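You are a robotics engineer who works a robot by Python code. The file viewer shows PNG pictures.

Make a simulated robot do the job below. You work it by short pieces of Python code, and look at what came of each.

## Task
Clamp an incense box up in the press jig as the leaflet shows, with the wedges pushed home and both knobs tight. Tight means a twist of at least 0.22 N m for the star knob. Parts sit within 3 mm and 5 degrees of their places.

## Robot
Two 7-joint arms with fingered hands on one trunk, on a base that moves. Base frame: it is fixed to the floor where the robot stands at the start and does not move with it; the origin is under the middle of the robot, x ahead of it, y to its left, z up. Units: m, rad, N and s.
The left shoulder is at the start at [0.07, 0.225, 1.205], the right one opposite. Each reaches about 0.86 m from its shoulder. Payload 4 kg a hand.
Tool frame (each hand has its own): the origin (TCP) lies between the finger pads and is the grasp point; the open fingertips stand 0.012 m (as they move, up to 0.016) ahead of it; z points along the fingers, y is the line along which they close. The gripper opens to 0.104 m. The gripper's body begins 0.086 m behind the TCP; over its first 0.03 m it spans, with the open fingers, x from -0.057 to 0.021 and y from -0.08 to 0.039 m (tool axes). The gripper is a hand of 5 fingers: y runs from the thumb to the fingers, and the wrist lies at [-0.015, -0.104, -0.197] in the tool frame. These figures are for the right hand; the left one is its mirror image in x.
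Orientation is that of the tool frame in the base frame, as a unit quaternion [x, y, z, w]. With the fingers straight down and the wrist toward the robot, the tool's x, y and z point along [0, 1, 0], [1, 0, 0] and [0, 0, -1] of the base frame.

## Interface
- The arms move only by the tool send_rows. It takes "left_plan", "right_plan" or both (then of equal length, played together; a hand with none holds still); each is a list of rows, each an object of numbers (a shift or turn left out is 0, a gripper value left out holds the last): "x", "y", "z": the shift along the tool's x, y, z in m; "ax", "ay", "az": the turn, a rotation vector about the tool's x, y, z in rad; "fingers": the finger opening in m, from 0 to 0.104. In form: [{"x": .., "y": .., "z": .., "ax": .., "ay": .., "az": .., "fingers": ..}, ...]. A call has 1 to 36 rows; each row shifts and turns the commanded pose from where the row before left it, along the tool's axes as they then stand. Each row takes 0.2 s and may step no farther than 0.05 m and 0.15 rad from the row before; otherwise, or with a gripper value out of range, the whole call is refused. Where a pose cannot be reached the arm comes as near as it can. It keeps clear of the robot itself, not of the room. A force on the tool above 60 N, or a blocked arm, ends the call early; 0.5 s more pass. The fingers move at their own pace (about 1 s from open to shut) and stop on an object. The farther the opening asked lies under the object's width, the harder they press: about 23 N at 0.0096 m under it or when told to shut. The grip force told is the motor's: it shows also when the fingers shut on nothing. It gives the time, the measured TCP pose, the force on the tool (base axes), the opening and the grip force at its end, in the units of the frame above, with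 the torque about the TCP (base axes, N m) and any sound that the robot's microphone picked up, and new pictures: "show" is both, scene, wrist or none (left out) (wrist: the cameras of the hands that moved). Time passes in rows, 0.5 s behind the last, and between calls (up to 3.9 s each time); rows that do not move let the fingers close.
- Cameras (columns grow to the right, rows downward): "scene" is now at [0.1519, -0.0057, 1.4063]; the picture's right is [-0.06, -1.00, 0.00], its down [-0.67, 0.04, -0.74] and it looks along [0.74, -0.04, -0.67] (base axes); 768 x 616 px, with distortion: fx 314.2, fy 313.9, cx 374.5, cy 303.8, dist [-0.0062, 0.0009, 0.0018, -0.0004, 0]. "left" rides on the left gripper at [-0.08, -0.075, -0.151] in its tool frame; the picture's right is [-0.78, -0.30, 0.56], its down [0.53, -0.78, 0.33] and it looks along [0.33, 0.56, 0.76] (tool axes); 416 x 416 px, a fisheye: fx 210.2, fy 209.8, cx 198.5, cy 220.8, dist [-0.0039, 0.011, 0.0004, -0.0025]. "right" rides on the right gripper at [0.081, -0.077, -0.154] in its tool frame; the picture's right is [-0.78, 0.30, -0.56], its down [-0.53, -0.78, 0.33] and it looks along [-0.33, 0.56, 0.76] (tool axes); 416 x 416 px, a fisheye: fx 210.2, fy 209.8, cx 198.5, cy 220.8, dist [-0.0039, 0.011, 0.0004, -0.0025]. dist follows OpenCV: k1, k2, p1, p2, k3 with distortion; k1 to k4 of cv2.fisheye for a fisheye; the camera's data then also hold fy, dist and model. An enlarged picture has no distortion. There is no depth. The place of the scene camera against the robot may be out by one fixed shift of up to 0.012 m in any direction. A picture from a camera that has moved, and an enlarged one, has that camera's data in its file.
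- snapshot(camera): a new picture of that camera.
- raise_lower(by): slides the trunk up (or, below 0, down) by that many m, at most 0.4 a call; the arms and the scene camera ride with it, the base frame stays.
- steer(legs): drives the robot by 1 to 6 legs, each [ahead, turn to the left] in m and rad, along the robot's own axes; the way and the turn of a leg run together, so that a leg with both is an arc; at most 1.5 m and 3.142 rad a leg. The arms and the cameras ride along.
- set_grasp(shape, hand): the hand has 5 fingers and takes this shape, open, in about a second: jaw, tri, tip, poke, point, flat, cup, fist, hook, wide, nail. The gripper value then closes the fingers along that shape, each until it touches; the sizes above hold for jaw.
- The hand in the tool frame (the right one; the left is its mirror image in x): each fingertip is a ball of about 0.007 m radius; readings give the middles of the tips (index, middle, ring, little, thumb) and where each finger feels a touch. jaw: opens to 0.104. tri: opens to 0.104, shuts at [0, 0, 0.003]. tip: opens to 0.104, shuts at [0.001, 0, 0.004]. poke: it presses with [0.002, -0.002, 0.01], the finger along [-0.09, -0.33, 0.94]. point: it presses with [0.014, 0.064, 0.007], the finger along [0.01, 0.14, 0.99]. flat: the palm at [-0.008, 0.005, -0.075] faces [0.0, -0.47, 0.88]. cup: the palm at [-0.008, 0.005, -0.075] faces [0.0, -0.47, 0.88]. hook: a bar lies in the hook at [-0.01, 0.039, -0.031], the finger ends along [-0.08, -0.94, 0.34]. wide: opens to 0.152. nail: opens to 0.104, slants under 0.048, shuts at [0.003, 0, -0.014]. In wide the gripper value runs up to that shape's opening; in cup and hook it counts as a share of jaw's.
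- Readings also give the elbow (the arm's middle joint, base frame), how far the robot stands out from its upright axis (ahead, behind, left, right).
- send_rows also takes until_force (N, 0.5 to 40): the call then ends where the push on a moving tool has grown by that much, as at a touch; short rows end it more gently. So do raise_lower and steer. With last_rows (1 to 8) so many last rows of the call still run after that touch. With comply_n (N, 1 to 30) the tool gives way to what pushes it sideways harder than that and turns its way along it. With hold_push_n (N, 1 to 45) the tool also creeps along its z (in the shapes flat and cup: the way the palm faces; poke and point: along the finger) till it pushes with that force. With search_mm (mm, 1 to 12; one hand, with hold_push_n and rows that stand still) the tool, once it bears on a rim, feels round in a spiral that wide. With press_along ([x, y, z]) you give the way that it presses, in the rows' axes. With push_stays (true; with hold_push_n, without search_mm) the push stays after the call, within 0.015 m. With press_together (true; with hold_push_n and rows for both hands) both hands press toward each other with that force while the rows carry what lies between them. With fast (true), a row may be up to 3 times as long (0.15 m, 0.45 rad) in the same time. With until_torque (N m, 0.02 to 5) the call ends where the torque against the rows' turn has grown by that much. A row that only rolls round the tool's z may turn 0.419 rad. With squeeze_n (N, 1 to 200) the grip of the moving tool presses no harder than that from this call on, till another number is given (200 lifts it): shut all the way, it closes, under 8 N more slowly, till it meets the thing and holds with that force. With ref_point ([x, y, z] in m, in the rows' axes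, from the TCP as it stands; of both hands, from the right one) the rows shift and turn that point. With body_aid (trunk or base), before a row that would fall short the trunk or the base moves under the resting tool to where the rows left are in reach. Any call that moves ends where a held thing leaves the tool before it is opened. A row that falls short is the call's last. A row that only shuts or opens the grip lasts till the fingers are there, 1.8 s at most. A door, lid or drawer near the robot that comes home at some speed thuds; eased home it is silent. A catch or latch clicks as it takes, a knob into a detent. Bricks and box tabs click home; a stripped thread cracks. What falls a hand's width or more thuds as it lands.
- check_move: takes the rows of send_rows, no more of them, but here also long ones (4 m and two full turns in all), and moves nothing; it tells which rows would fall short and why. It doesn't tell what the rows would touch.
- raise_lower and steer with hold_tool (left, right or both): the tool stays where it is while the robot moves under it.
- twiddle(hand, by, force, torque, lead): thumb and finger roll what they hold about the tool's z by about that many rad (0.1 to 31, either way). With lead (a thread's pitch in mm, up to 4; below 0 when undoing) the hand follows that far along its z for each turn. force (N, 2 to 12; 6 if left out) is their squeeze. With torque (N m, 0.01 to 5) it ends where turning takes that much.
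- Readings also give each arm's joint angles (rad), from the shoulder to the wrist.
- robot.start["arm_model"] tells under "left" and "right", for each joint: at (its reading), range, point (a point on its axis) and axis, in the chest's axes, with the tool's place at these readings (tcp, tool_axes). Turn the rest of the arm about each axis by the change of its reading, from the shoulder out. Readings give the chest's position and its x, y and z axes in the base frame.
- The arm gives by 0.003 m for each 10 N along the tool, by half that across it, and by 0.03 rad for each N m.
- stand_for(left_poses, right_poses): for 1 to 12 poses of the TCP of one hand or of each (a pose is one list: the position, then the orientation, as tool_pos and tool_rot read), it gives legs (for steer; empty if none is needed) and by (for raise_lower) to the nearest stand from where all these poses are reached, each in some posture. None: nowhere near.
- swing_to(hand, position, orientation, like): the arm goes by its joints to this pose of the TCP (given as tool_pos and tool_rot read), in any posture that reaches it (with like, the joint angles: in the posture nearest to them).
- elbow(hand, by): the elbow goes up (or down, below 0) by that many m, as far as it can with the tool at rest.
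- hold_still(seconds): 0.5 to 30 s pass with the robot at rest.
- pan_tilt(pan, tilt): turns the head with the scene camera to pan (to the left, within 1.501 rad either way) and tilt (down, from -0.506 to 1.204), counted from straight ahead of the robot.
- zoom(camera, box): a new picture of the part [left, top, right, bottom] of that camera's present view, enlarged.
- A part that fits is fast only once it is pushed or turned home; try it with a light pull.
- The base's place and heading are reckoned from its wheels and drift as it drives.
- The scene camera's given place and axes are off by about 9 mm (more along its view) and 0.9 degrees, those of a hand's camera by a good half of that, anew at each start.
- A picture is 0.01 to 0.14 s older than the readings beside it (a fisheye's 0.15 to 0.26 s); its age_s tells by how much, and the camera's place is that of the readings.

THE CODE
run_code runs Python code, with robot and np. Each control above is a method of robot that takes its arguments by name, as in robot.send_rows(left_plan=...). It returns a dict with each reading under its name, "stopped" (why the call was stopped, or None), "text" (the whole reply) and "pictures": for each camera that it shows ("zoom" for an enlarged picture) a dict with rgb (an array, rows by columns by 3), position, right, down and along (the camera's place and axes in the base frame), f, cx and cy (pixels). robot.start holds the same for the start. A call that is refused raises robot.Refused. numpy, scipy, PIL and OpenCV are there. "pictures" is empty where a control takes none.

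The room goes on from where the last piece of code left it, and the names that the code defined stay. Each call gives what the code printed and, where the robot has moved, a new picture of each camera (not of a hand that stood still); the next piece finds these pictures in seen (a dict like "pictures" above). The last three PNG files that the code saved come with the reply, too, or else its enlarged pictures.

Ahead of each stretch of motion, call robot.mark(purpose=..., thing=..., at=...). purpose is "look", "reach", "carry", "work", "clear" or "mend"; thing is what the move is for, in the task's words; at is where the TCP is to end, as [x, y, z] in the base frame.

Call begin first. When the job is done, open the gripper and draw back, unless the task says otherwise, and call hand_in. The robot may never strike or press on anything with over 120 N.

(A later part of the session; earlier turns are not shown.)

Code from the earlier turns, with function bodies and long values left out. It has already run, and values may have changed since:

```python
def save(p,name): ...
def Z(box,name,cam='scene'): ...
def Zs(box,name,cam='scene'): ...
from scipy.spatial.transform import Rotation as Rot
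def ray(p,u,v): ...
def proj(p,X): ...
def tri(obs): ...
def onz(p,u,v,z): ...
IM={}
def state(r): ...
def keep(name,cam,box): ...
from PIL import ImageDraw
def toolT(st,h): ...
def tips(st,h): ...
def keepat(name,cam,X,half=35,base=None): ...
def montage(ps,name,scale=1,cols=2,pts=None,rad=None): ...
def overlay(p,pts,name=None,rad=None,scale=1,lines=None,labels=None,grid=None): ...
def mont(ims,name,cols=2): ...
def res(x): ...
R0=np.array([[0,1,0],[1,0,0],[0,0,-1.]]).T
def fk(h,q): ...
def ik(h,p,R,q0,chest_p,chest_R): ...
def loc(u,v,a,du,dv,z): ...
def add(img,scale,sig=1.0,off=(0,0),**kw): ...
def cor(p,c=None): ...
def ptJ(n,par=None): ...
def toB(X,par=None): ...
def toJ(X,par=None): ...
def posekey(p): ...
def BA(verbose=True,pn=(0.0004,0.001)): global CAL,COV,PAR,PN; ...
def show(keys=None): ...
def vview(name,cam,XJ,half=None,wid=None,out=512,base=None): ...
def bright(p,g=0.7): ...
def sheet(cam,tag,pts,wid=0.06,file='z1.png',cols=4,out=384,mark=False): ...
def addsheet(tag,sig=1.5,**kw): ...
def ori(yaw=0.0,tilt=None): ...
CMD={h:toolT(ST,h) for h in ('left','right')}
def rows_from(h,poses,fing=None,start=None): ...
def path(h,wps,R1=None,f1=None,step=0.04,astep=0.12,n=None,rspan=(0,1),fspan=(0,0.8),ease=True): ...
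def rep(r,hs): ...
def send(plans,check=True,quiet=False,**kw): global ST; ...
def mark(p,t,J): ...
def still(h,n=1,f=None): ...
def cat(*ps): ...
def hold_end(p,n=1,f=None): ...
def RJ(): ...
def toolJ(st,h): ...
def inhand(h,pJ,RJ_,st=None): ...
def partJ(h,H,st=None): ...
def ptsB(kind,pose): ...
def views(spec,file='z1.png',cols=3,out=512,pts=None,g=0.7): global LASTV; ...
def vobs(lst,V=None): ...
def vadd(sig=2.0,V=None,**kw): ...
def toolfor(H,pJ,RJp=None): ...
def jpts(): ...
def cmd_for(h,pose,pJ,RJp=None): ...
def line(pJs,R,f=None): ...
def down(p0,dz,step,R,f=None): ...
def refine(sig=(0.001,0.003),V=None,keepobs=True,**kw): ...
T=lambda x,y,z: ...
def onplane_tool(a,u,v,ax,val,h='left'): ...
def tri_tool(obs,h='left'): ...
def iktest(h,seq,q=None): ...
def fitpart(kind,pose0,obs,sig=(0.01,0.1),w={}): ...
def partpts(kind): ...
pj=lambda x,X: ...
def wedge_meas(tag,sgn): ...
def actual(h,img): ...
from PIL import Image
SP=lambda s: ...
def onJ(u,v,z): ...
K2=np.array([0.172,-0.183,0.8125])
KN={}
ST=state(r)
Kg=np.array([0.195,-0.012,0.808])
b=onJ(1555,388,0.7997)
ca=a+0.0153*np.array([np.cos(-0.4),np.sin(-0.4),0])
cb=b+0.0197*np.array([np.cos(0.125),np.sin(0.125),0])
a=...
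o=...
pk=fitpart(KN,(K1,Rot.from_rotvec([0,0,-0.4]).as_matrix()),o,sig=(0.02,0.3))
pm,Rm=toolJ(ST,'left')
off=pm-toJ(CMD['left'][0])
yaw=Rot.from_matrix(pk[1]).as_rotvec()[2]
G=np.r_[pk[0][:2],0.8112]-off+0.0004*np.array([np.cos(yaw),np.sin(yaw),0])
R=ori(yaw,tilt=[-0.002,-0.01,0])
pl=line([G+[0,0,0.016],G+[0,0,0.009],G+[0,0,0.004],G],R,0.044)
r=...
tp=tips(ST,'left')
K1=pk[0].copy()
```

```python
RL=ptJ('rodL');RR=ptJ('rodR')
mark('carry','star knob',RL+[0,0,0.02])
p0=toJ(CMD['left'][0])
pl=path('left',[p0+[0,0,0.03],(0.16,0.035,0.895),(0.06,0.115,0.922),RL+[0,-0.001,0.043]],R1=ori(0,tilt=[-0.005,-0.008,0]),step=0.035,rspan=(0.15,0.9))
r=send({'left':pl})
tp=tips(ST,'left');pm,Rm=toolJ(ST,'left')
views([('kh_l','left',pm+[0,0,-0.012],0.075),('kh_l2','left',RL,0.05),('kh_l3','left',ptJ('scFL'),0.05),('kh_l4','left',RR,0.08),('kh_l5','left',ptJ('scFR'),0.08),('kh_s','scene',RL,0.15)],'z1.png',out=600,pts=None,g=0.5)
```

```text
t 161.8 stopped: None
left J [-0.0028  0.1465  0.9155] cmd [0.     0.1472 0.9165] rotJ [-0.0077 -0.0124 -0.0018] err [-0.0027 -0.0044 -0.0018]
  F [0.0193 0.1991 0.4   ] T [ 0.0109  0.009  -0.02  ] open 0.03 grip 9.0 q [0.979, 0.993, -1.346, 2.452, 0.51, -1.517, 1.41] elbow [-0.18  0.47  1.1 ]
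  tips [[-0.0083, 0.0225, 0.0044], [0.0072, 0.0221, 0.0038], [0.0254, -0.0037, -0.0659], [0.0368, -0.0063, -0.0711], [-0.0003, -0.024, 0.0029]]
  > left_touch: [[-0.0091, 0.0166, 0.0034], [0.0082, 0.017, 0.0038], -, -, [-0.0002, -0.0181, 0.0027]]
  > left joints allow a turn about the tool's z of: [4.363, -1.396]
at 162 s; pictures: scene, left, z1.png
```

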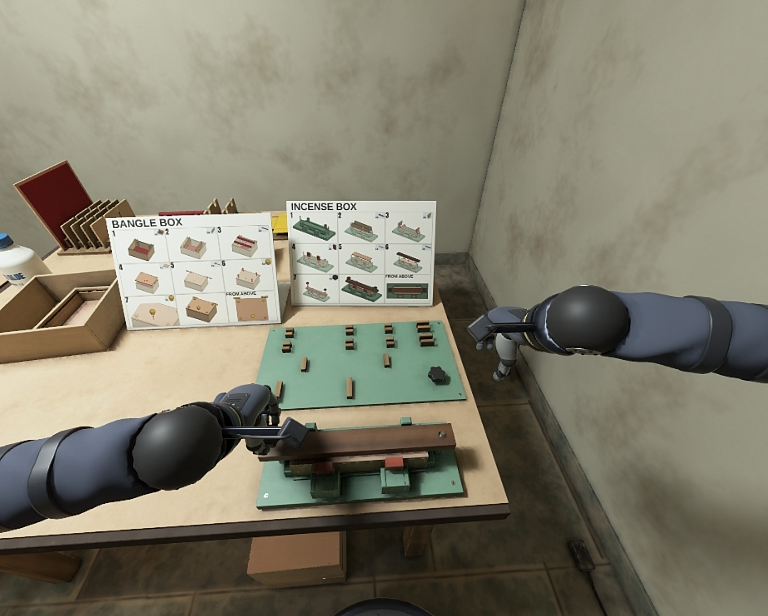

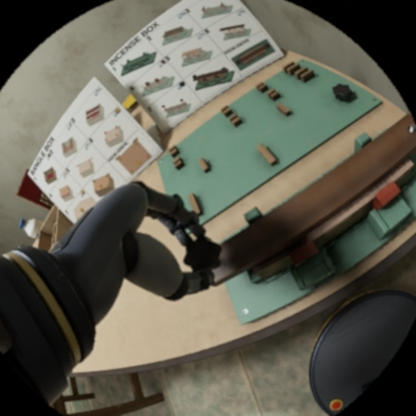

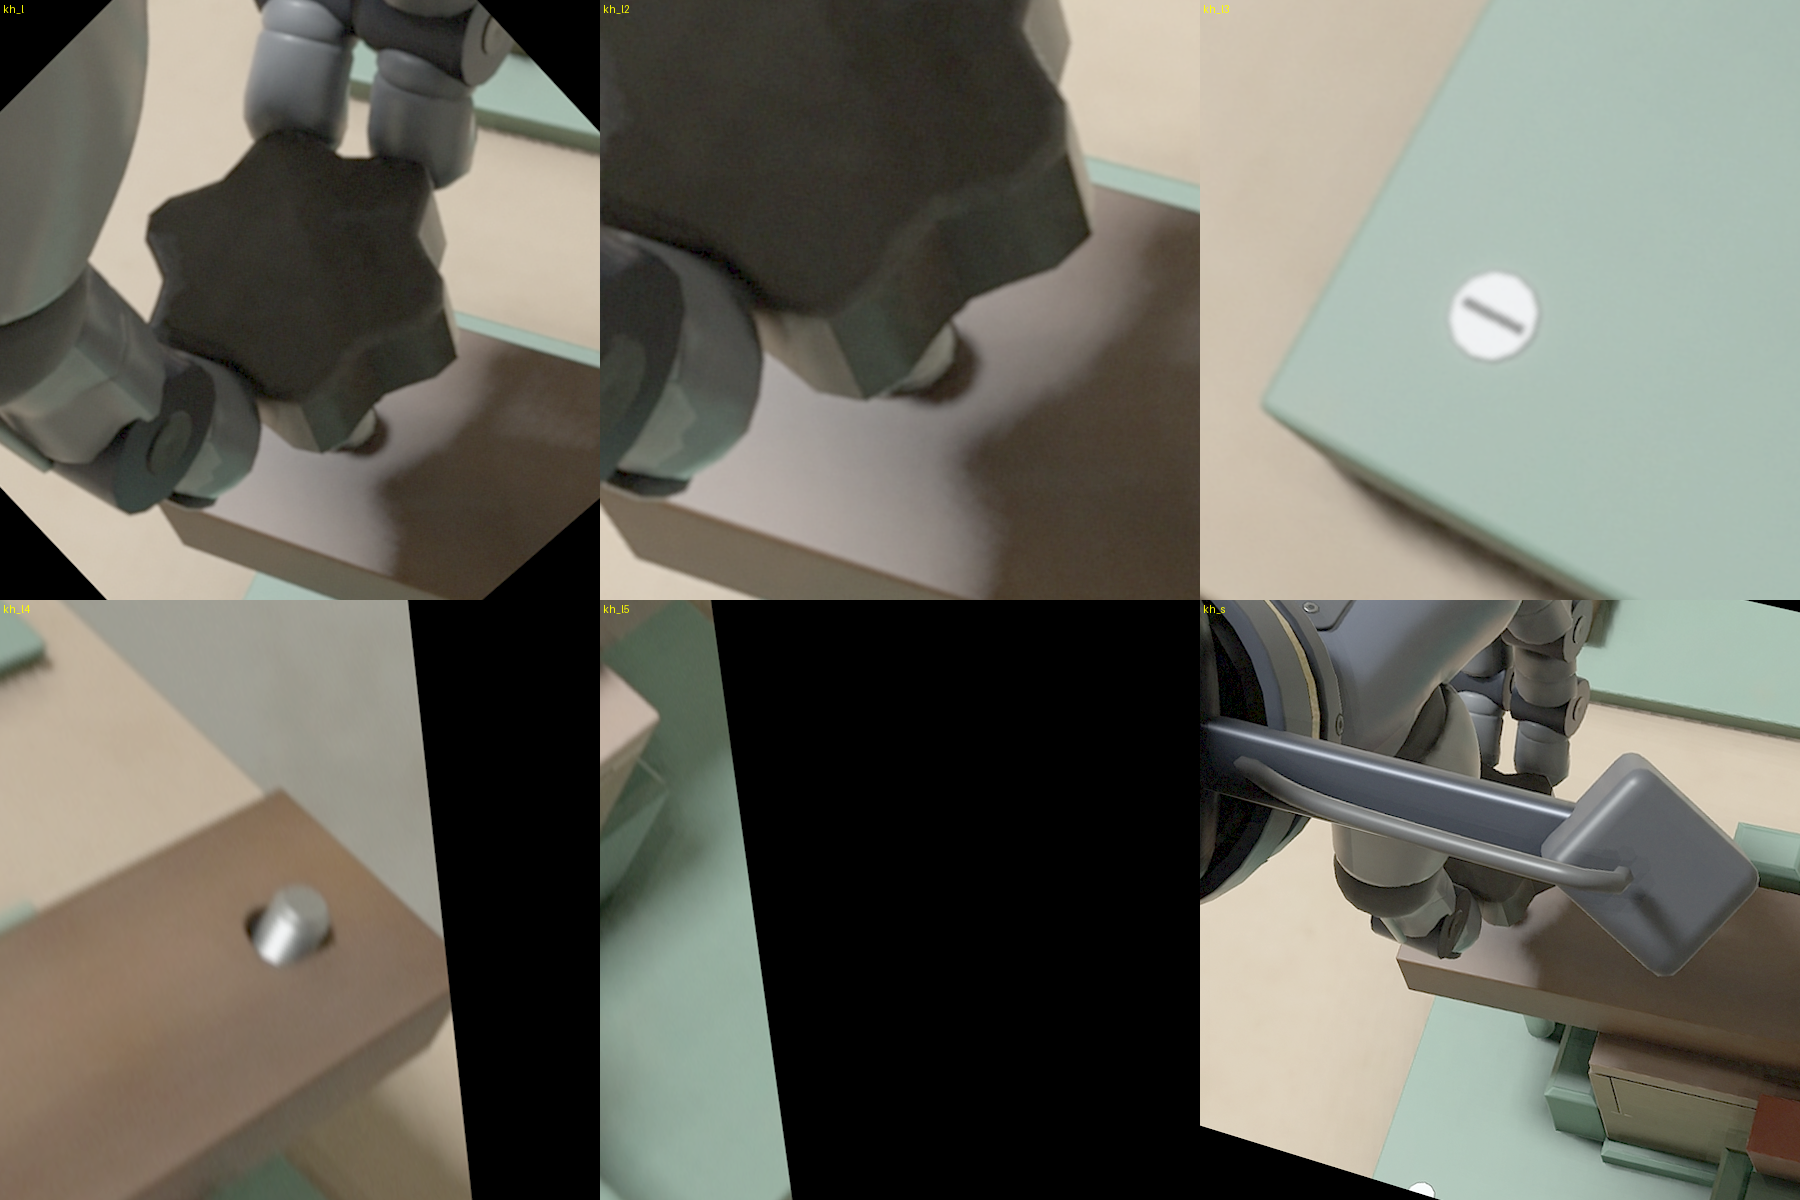

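```python
Vh=LASTV
for a in LASTV[0]+['kg_l','kg_r','kg_s']: IM[a]['pk']=posekey(IM[a])
def knoboutline(pose,n=36):
    th=np.arange(n)*2*np.pi/n;rr=0.0175-0.0022*np.cos(6*th)
    T=np.c_[rr*np.cos(th),rr*np.sin(th),0*th];B=T+[0,0,-0.0128]
    return [pose[0]+X@pose[1].T for X in (T,B)]
def showk(names,poses,file='z2.png',g=0.35,scale=1.5):
    ims=[]
    for a,pose in zip(names,poses):
        c=cor(IM[a]);rgb=(255*(np.asarray(c['rgb'])/255.)**g).astype('uint8');im=Image.fromarray(rgb);im=im.resize((int(im.width*scale),int(im.height*scale)),Image.BICUBIC);d=ImageDraw.Draw(im)
        if pose is not None:
            for X,col in zip(knoboutline(pose),((255,0,0),(0,0,255))):
                for u,v in proj(c,toB(X))*scale: d.ellipse([u-1.5,v-1.5,u+1.5,v+1.5],outline=col)
        ims.append(im)
    mont(ims,file,len(ims))
o=vobs([('v0',377,236),('v1',288,248),('v2',228,313),('v3',274,376),('v4',368,381),('v5',426,310),('w4',372,431)],(['kg_l','kg_r','kg_s'],3,640))
KN1={k:v for k,v in KN.items()}
stg=IM['kg_l']['st']
pkg=fitpart(KN,(np.array([0.209,0,0.8125]),Rot.from_rotvec([0,0,-0.385]).as_matrix()),o,sig=(0.002,0.02))
Hk=inhand('left',*pkg,st=stg);print('in hand',Hk[0],Rot.from_matrix(R0@Hk[1]).as_rotvec())
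pkh=partJ('left',Hk)
showk(['kg_l','kh_l'],[pkg,pkh])
```

```text
part [ 0.2088 -0.0012  0.8126] rot [-0.0002  0.0102 -0.3768] shift [-0.0002 -0.0012  0.0001  0.0017  0.01    0.0082] sd [0.0007 0.0003 0.001  0.014  0.014  0.0088]
 res [ 1.2  4.  -1.5 -1.9  0.5 -1.6 -2.8  2.2  1.  -0.1 -0.8 -0.3  2.3 -2.3]
in hand [-0.0012 -0.0003 -0.0011] [0.0003 0.0231 0.008 ]
at 162 s; pictures: z2.png
```

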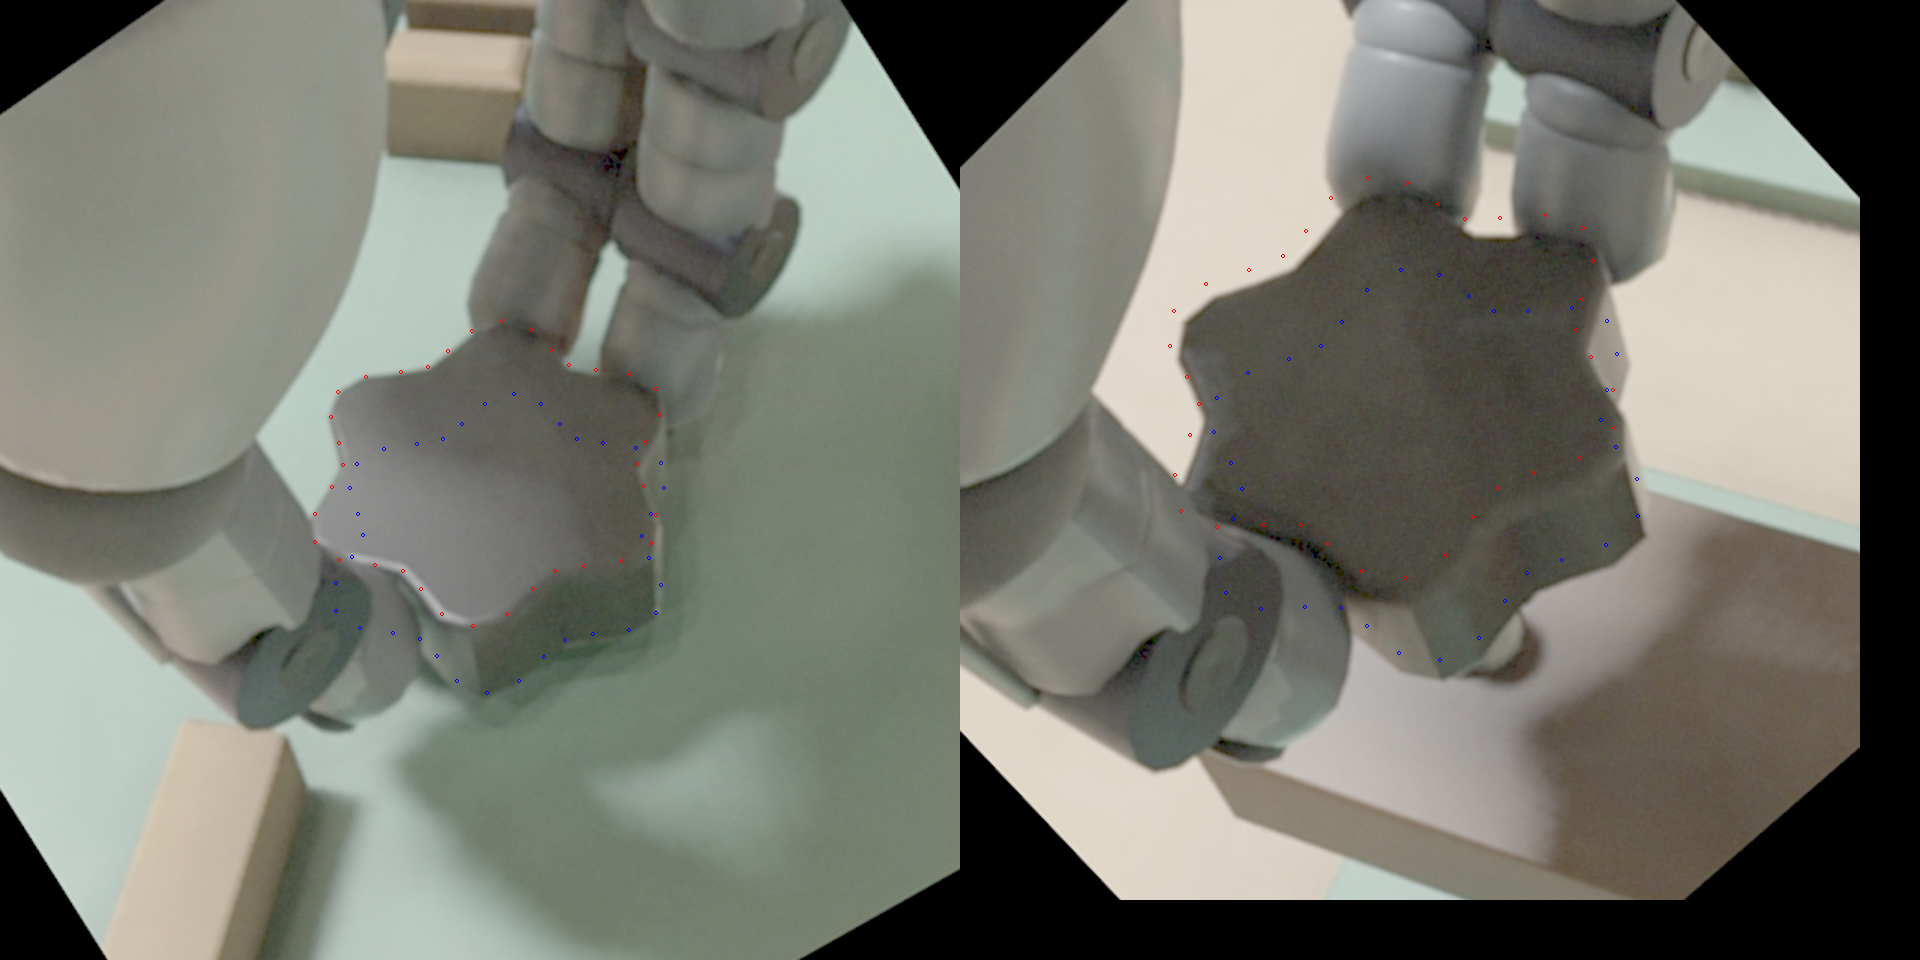

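```python
s=robot.snapshot(camera='left');print([k for k in s.keys()]);print({k:v for k,v in s['pictures']['left'].items() if k!='rgb'})
for a in ['kf_l','kg_l','kh_l']:
    p,R=toolT(IM[a]['st'],'left');print(a,R.T@(np.array(IM[a]['position'])-p),IM[a]['st']['time'])
```

```text
['stopped', 'text', 'taken', 'pictures']
{'position': array([0.6656, 0.1363, 1.0669]), 'right': array([-0.2134, -0.8053, -0.5532]), 'down': array([-0.8209,  0.4548, -0.3453]), 'along': array([ 0.5296,  0.3804, -0.7581]), 'f': 210.2, 'cx': 198.5, 'cy': 220.8, 'fy': 209.8, 'dist': array([-0.0039,  0.011 ,  0.0004, -0.0025]), 'model': 'fisheye', 'age_s': 0.199}
kf_l [-0.0789 -0.0747 -0.1515] 155.8
kg_l [-0.0797 -0.0756 -0.1519] 158.7
kh_l [-0.0804 -0.075  -0.1517] 161.8
at 162 s; pictures: none, as the robot has not moved
```

```python
views([('ki_l1','left',ptJ('tsFL'),0.06),('ki_l2','left',ptJ('tsFR'),0.08),('ki_l3','left',ptJ('scFL'),0.04),('ki_l4','left',RR,0.06),('ki_l5','left',ptJ('poL'),0.06),('ki_l6','left',pm+[0,0,-0.008],0.055)],'z1.png',out=600,pts=toB(np.array([ptJ(n) for n in ['tsFL','tsFR','scFL','rodR','poL','piL','rodL']])),g=0.4)
```

```text
at 162 s; pictures: z1.png
```

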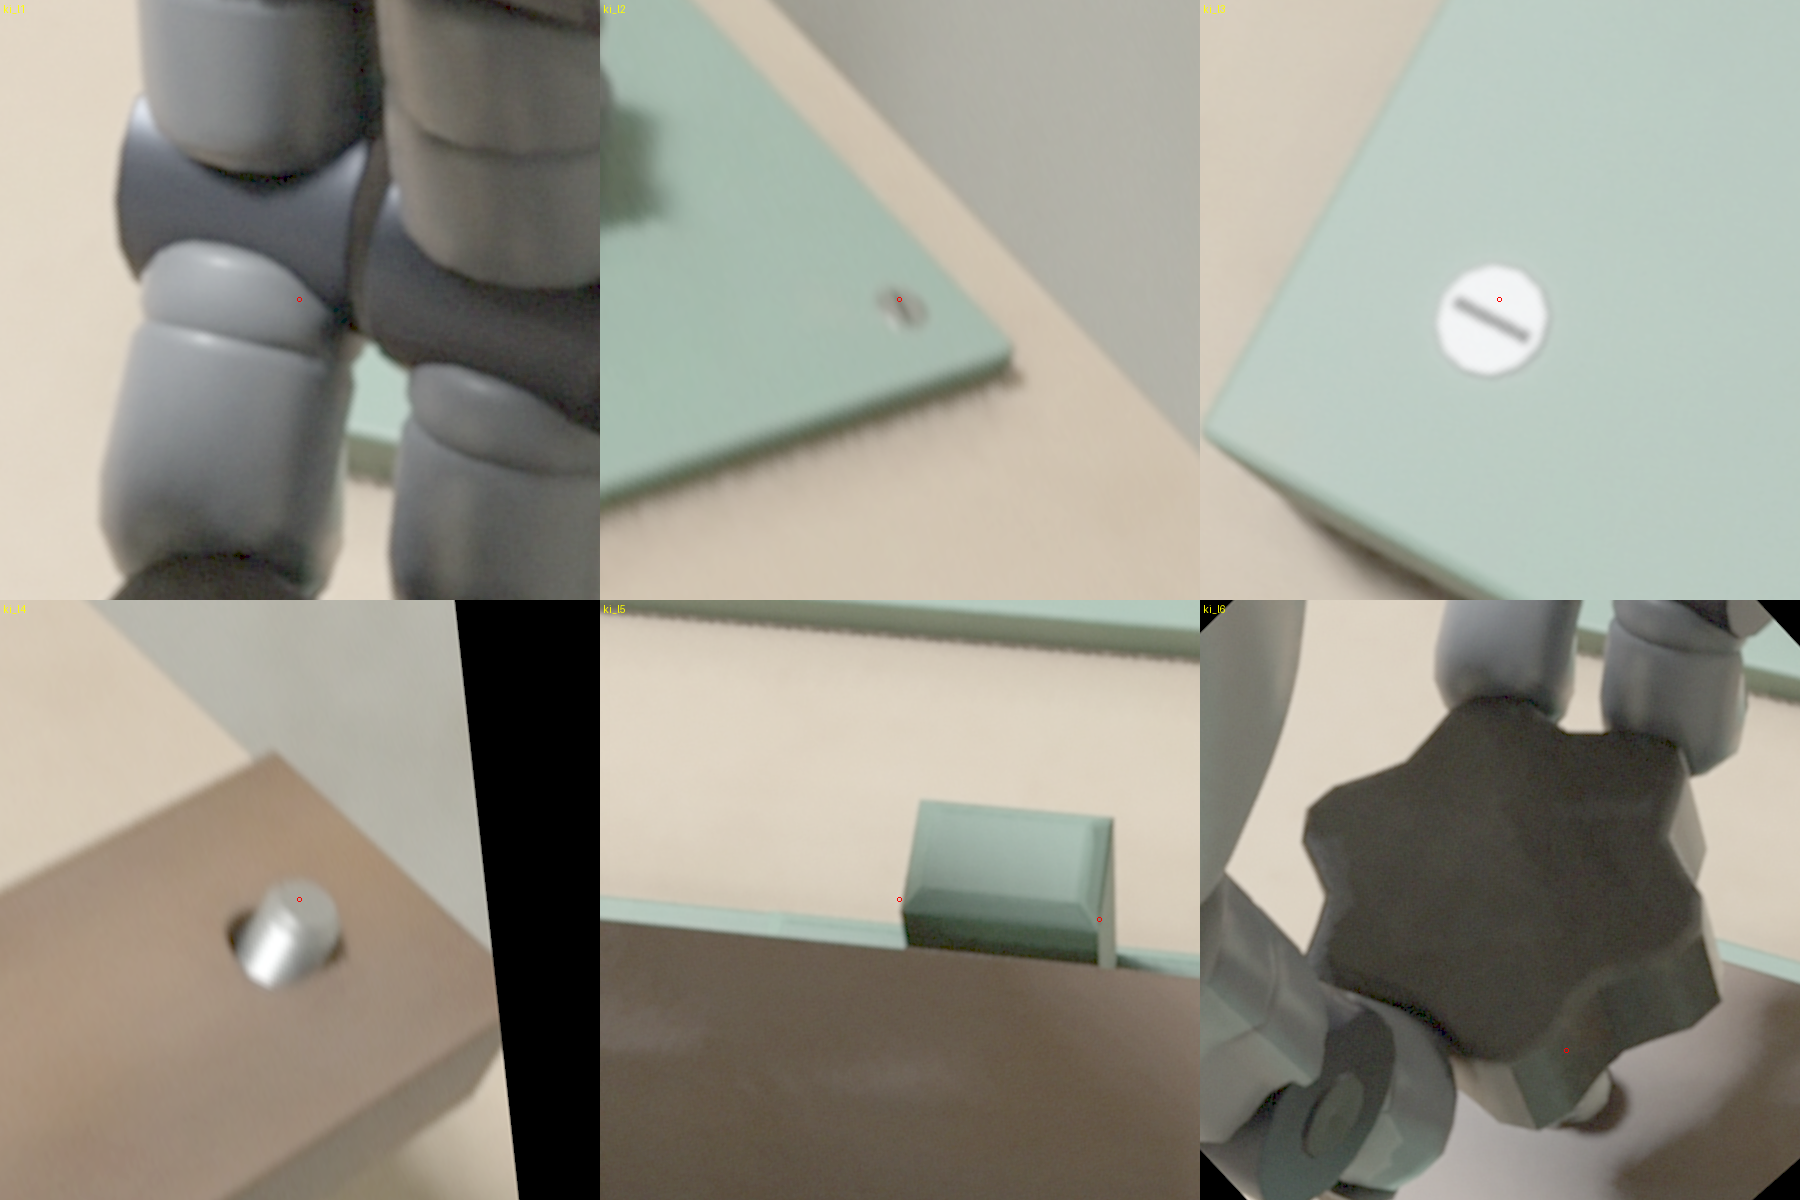

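```python
refine(keepobs=False,tsFR=(902,309),scFL=(1492,320),rodR=(302,908),poL=(902,910),piL=(1098,930))
o=vobs([('v0',1567,732),('v1',1408,762),('v2',1326,895),('v5',1668,838),('v4',1597,974),('w4',1618,1053),('m3',1536,1129),('m4',1720,1000)])
pa=actual('left','ki_l6');print('actual tool',pa,'reading',pm)
pk0=(pkh[0]+(pa-pm),pkh[1])
pkf=fitpart(KN,pk0,o,sig=(0.0008,0.03))
print('hub',pkf[0]+pkf[1]@KN['hub'],'rod',RL)
showk(['ki_l6'],[pkf])
```

```text
cam left [ 0.0004  0.0003  0.0003 -0.0001 -0.0025 -0.0007] res [-0.2 -0.1  0.4 -0.7  0.5 -0.1 -0.9  0.3  0.5  0.3]
actual tool [-0.0019  0.1466  0.916 ] reading [-0.0028  0.1465  0.9155]
part [-0.003   0.1444  0.9163] rot [ 0.0069  0.0185 -0.006 ] shift [-0.0008 -0.001  -0.0008  0.0143  0.0077 -0.0122] sd [0.0003 0.0003 0.0006 0.0167 0.0175 0.0102]
 res [ 0.5  0.3 -0.8  0.1  0.5 -0.5 -0.3 -1.  -0.8  0.4  0.1 -0.4  0.9 -0.2 -0.4  0.8]
hub [-0.0035  0.1446  0.8919] rod [0.     0.1482 0.8735]
at 162 s; pictures: z2.png
```

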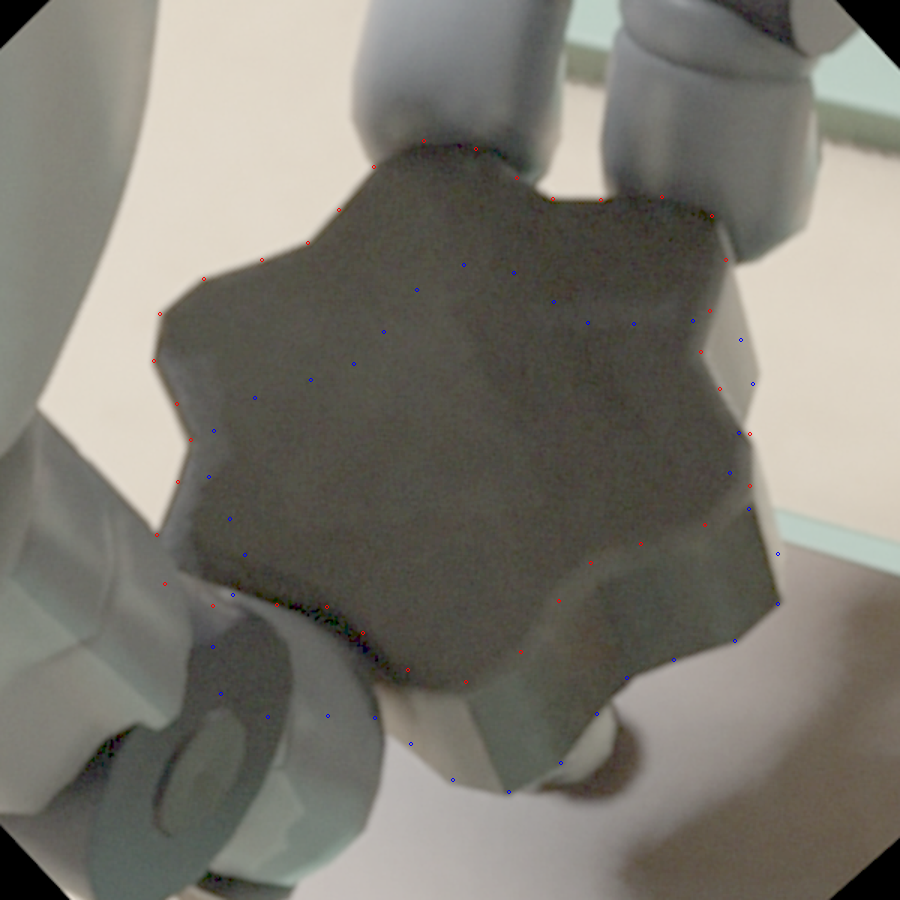

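```python
views([('kj_s','scene',pkf[0]+[0,0,-0.008],0.06),('kj_s2','scene',ptJ('scFL'),0.05),('kj_s3','scene',RR,0.05)],'z1.png',out=600,pts=toB(np.array([ptJ(n) for n in ['scFL','rodR']])),g=0.4)
for a in LASTV[0]: IM[a]['pk']=posekey(IM[a])
showk(['kj_s'],[pkf])
```

```text
at 162 s; pictures: z1.png, z2.png
```

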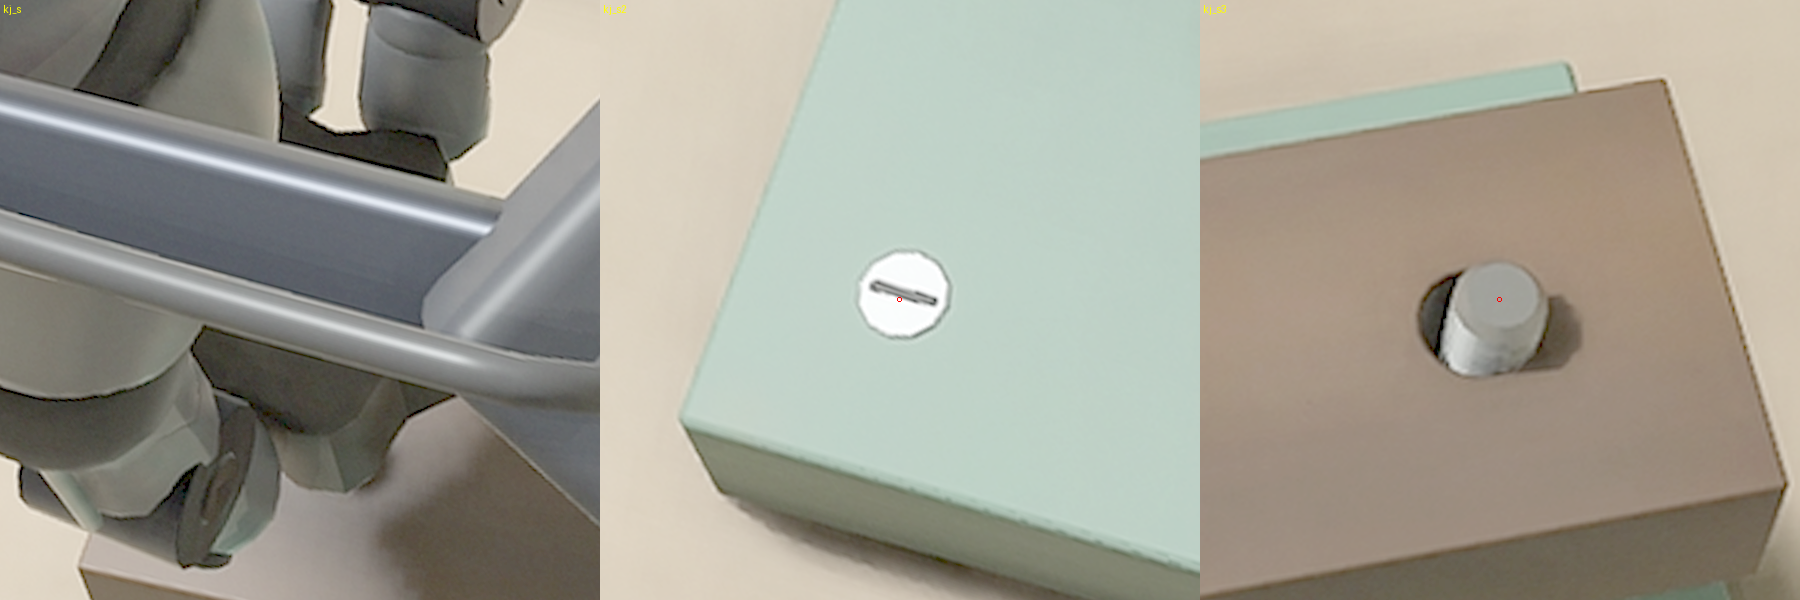

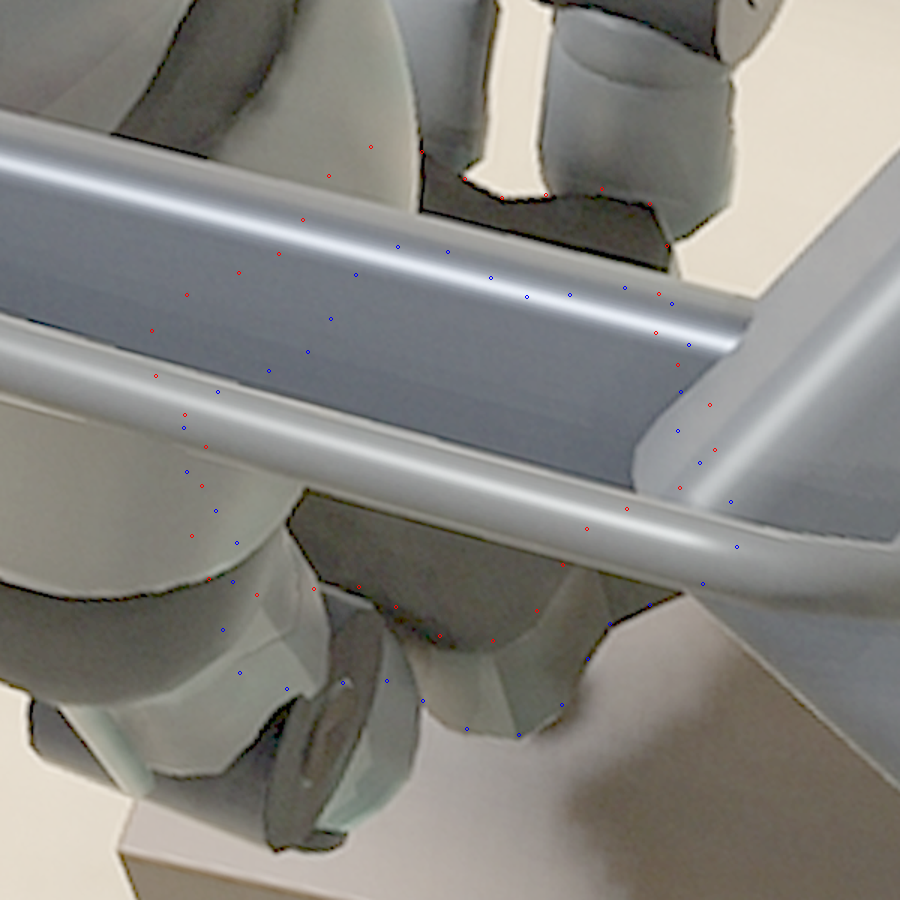

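```python
pk1=(pkf[0]+[-0.0003,0.0001,-0.0003],Rot.from_rotvec([0.003,0.015,-0.006]).as_matrix())
tp_,tR_=cmd_for('left',pk1,RL+[0,0,0.0245+0.003],Rot.from_rotvec([0,0,-0.006]).as_matrix())
r=send({'left':path('left',[tp_+[0,0,0.006],tp_],R1=tR_,n=3)})
pm,Rm=toolJ(ST,'left')
def kviews(s,h='left'):
    pm,Rm=toolJ(ST,h)
    views([(s+'_l2','left',ptJ('tsFR'),0.08),(s+'_l3','left',ptJ('scFL'),0.04),(s+'_l5','left',ptJ('poL'),0.06),(s+'_l6','left',pm+[0,0,-0.008],0.055),(s+'_s','scene',pm+[0,0,-0.008],0.06),(s+'_s2','scene',ptJ('scFL'),0.05)],'z1.png',out=600,pts=None,g=0.4)
    for a in LASTV[0]: IM[a]['pk']=posekey(IM[a])
kviews('kk')
```

```text
t 162.9 stopped: None
left J [0.0022 0.1493 0.9005] cmd [0.0033 0.1509 0.9015] rotJ [-0.0096 -0.0222 -0.0032] err [-0.0015  0.0008 -0.0032]
  F [ 0.1092  0.0899 -0.5   ] T [-0.009   0.0109 -0.01  ] open 0.03 grip 9.2 q [0.942, 1.004, -1.367, 2.429, 0.447, -1.471, 1.41] elbow [-0.18  0.47  1.09]
  tips [[-0.0083, 0.0225, 0.0044], [0.0072, 0.0221, 0.0038], [0.0254, -0.0037, -0.0659], [0.0368, -0.0063, -0.0711], [-0.0003, -0.024, 0.0029]]
  > left_touch: [[-0.0097, 0.0166, 0.0047], [0.0085, 0.0176, 0.0036], -, -, [0.0001, -0.0182, 0.0032]]
  > left joints allow a turn about the tool's z of: [4.363, -1.396]
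at 163 s; pictures: scene, left, z1.png
```

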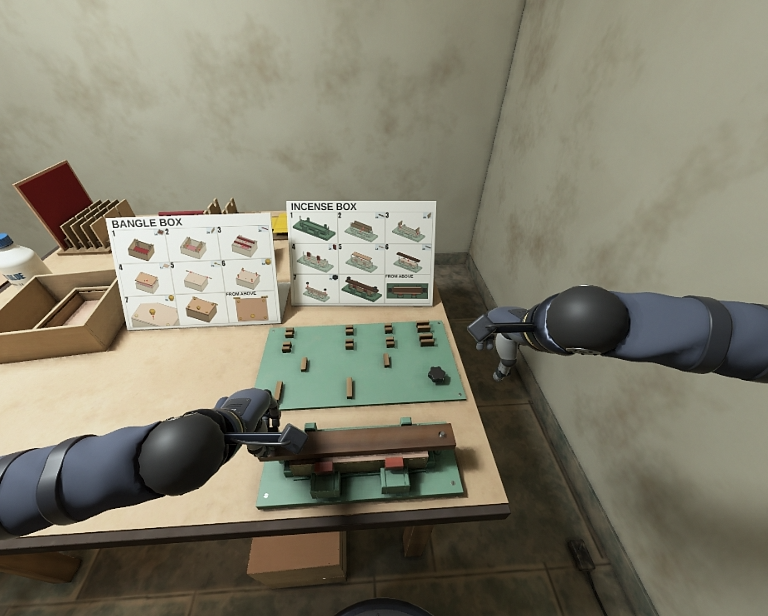

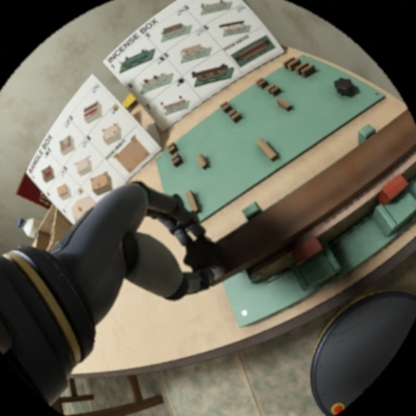

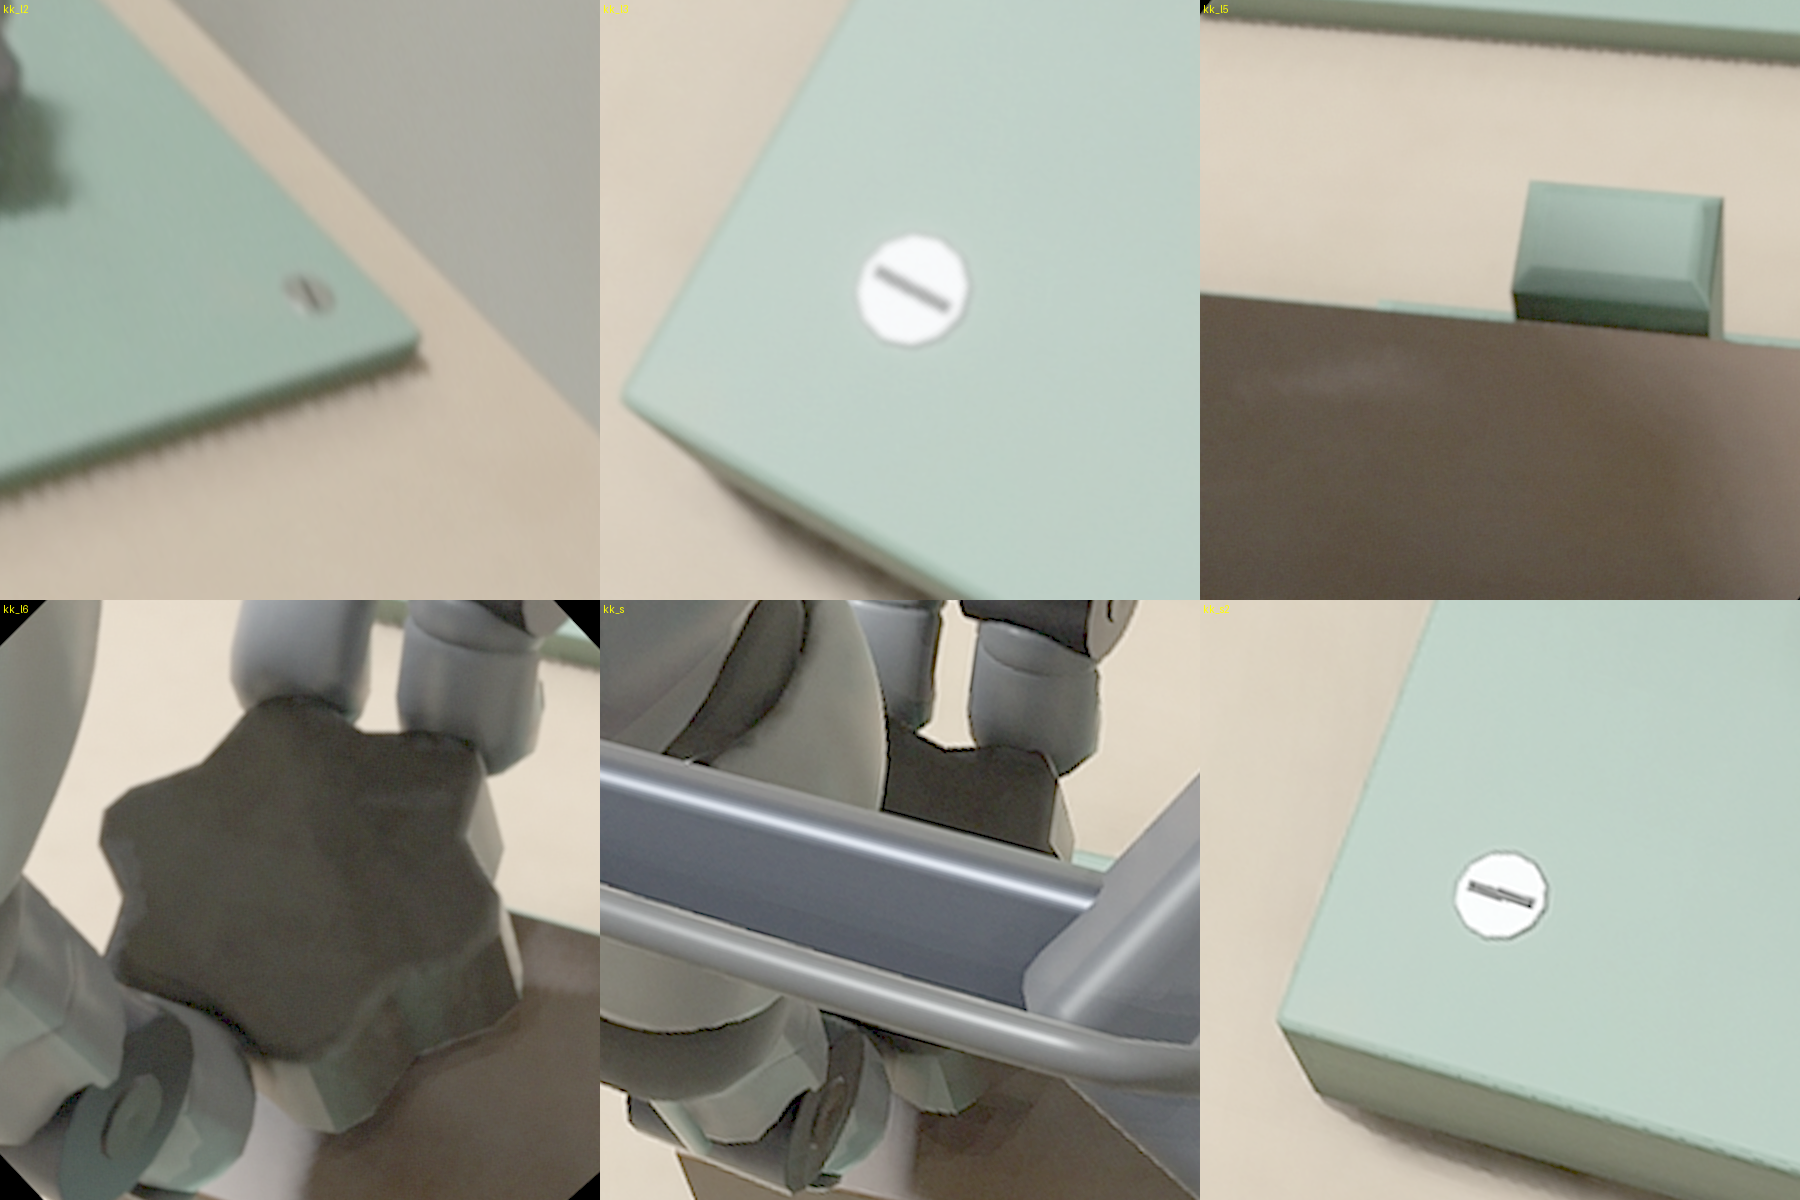

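```python
refine(keepobs=False,tsFR=(309,294),scFL=(913,290),poL=(1512,291),piL=(1709,310),scFL_=(1501,895))
o=vobs([('v0',364,731),('v1',203,762),('v2',123,896),('v5',466,838),('w4',417,1054),('m3',334,1132),('m4',521,1001),('v0',944,749),('m3',950,1115)])
pkf=fitpart(KN,(RL+[0,0,0.0275],np.eye(3)),o,sig=(0.0015,0.03))
print('hub',pkf[0]+pkf[1]@KN['hub'],'rod',RL,'tool',actual('left','kk_l6'))
```

```text
cam scene [-0.0001 -0.     -0.     -0.0001  0.0004  0.0001] res [-0.  0.]
cam left [-0.0005  0.0005 -0.0005  0.0003  0.0009  0.0027] res [-0.1 -0.1  0.2  0.1 -0.8  0.1  0.5  0.1]
part [-0.0007  0.1476  0.9014] rot [ 0.0049 -0.0107 -0.0193] shift [-0.0007 -0.0006  0.0004  0.0049 -0.0107 -0.0193] sd [0.0004 0.0004 0.0008 0.0211 0.0221 0.0126]
 res [ 0.6  0.3 -0.3  0.   0.2 -0.1 -0.5 -0.6 -0.1 -0.1  0.9 -0.1 -1.   0.8 -0.2  0.1  0.5 -0.8]
hub [-0.0004  0.1478  0.8769] rod [0.     0.1482 0.8735] tool [0.0014 0.1502 0.9   ]
at 163 s; pictures: none, as the robot has not moved
```

```python
Hk=inhand('left',*pkf)
p0=toJ(CMD['left'][0])+[0.0004,0.0004,0];R=CMD['left'][1]
r=send({'left':down(p0,0.0105,0.0015,R)},until_force=2.5)
pq=partJ('left',Hk);print('hub',pq[0]+pq[1]@KN['hub'])
print([l for l in r['text'].split('\n') if 'sound' in l.lower() or 'hear' in l.lower()])
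kviews('kl')
```

```text
t 164.2 stopped: stopped in row 4 (left hand): the force on the tool changed by as much as was asked; the commanded pose now lies on the row's line, as far along as the tool got
left J [0.0016 0.1502 0.8963] cmd [0.0016 0.1502 0.8963] rotJ [-0.0096 -0.0222 -0.0032] err [-0. -0. -0.]
  F [-1.1558  0.5139  0.8   ] T [-0.0029 -0.0299 -0.01  ] open 0.0294 grip 8.7 q [0.932, 1.002, -1.37, 2.421, 0.433, -1.461, 1.41] elbow [-0.18  0.47  1.09]
  tips [[-0.0083, 0.0225, 0.0044], [0.0072, 0.0221, 0.0038], [0.0254, -0.0037, -0.0659], [0.0368, -0.0063, -0.0711], [-0.0003, -0.024, 0.0029]]
  > left_touch: [[-0.0089, 0.0171, 0.0043], [0.0087, 0.017, 0.0021], -, -, [0.0, -0.0191, 0.0026]]
  > left joints allow a turn about the tool's z of: [4.363, -1.396]
  > stopped in row 4 (left hand): the force on the tool changed by as much as was asked; the commanded pose now lies on the row's line, as far along as the tool got
hub [-0.001   0.1486  0.8727]
[]
at 164 s; pictures: scene, left, z1.png
```

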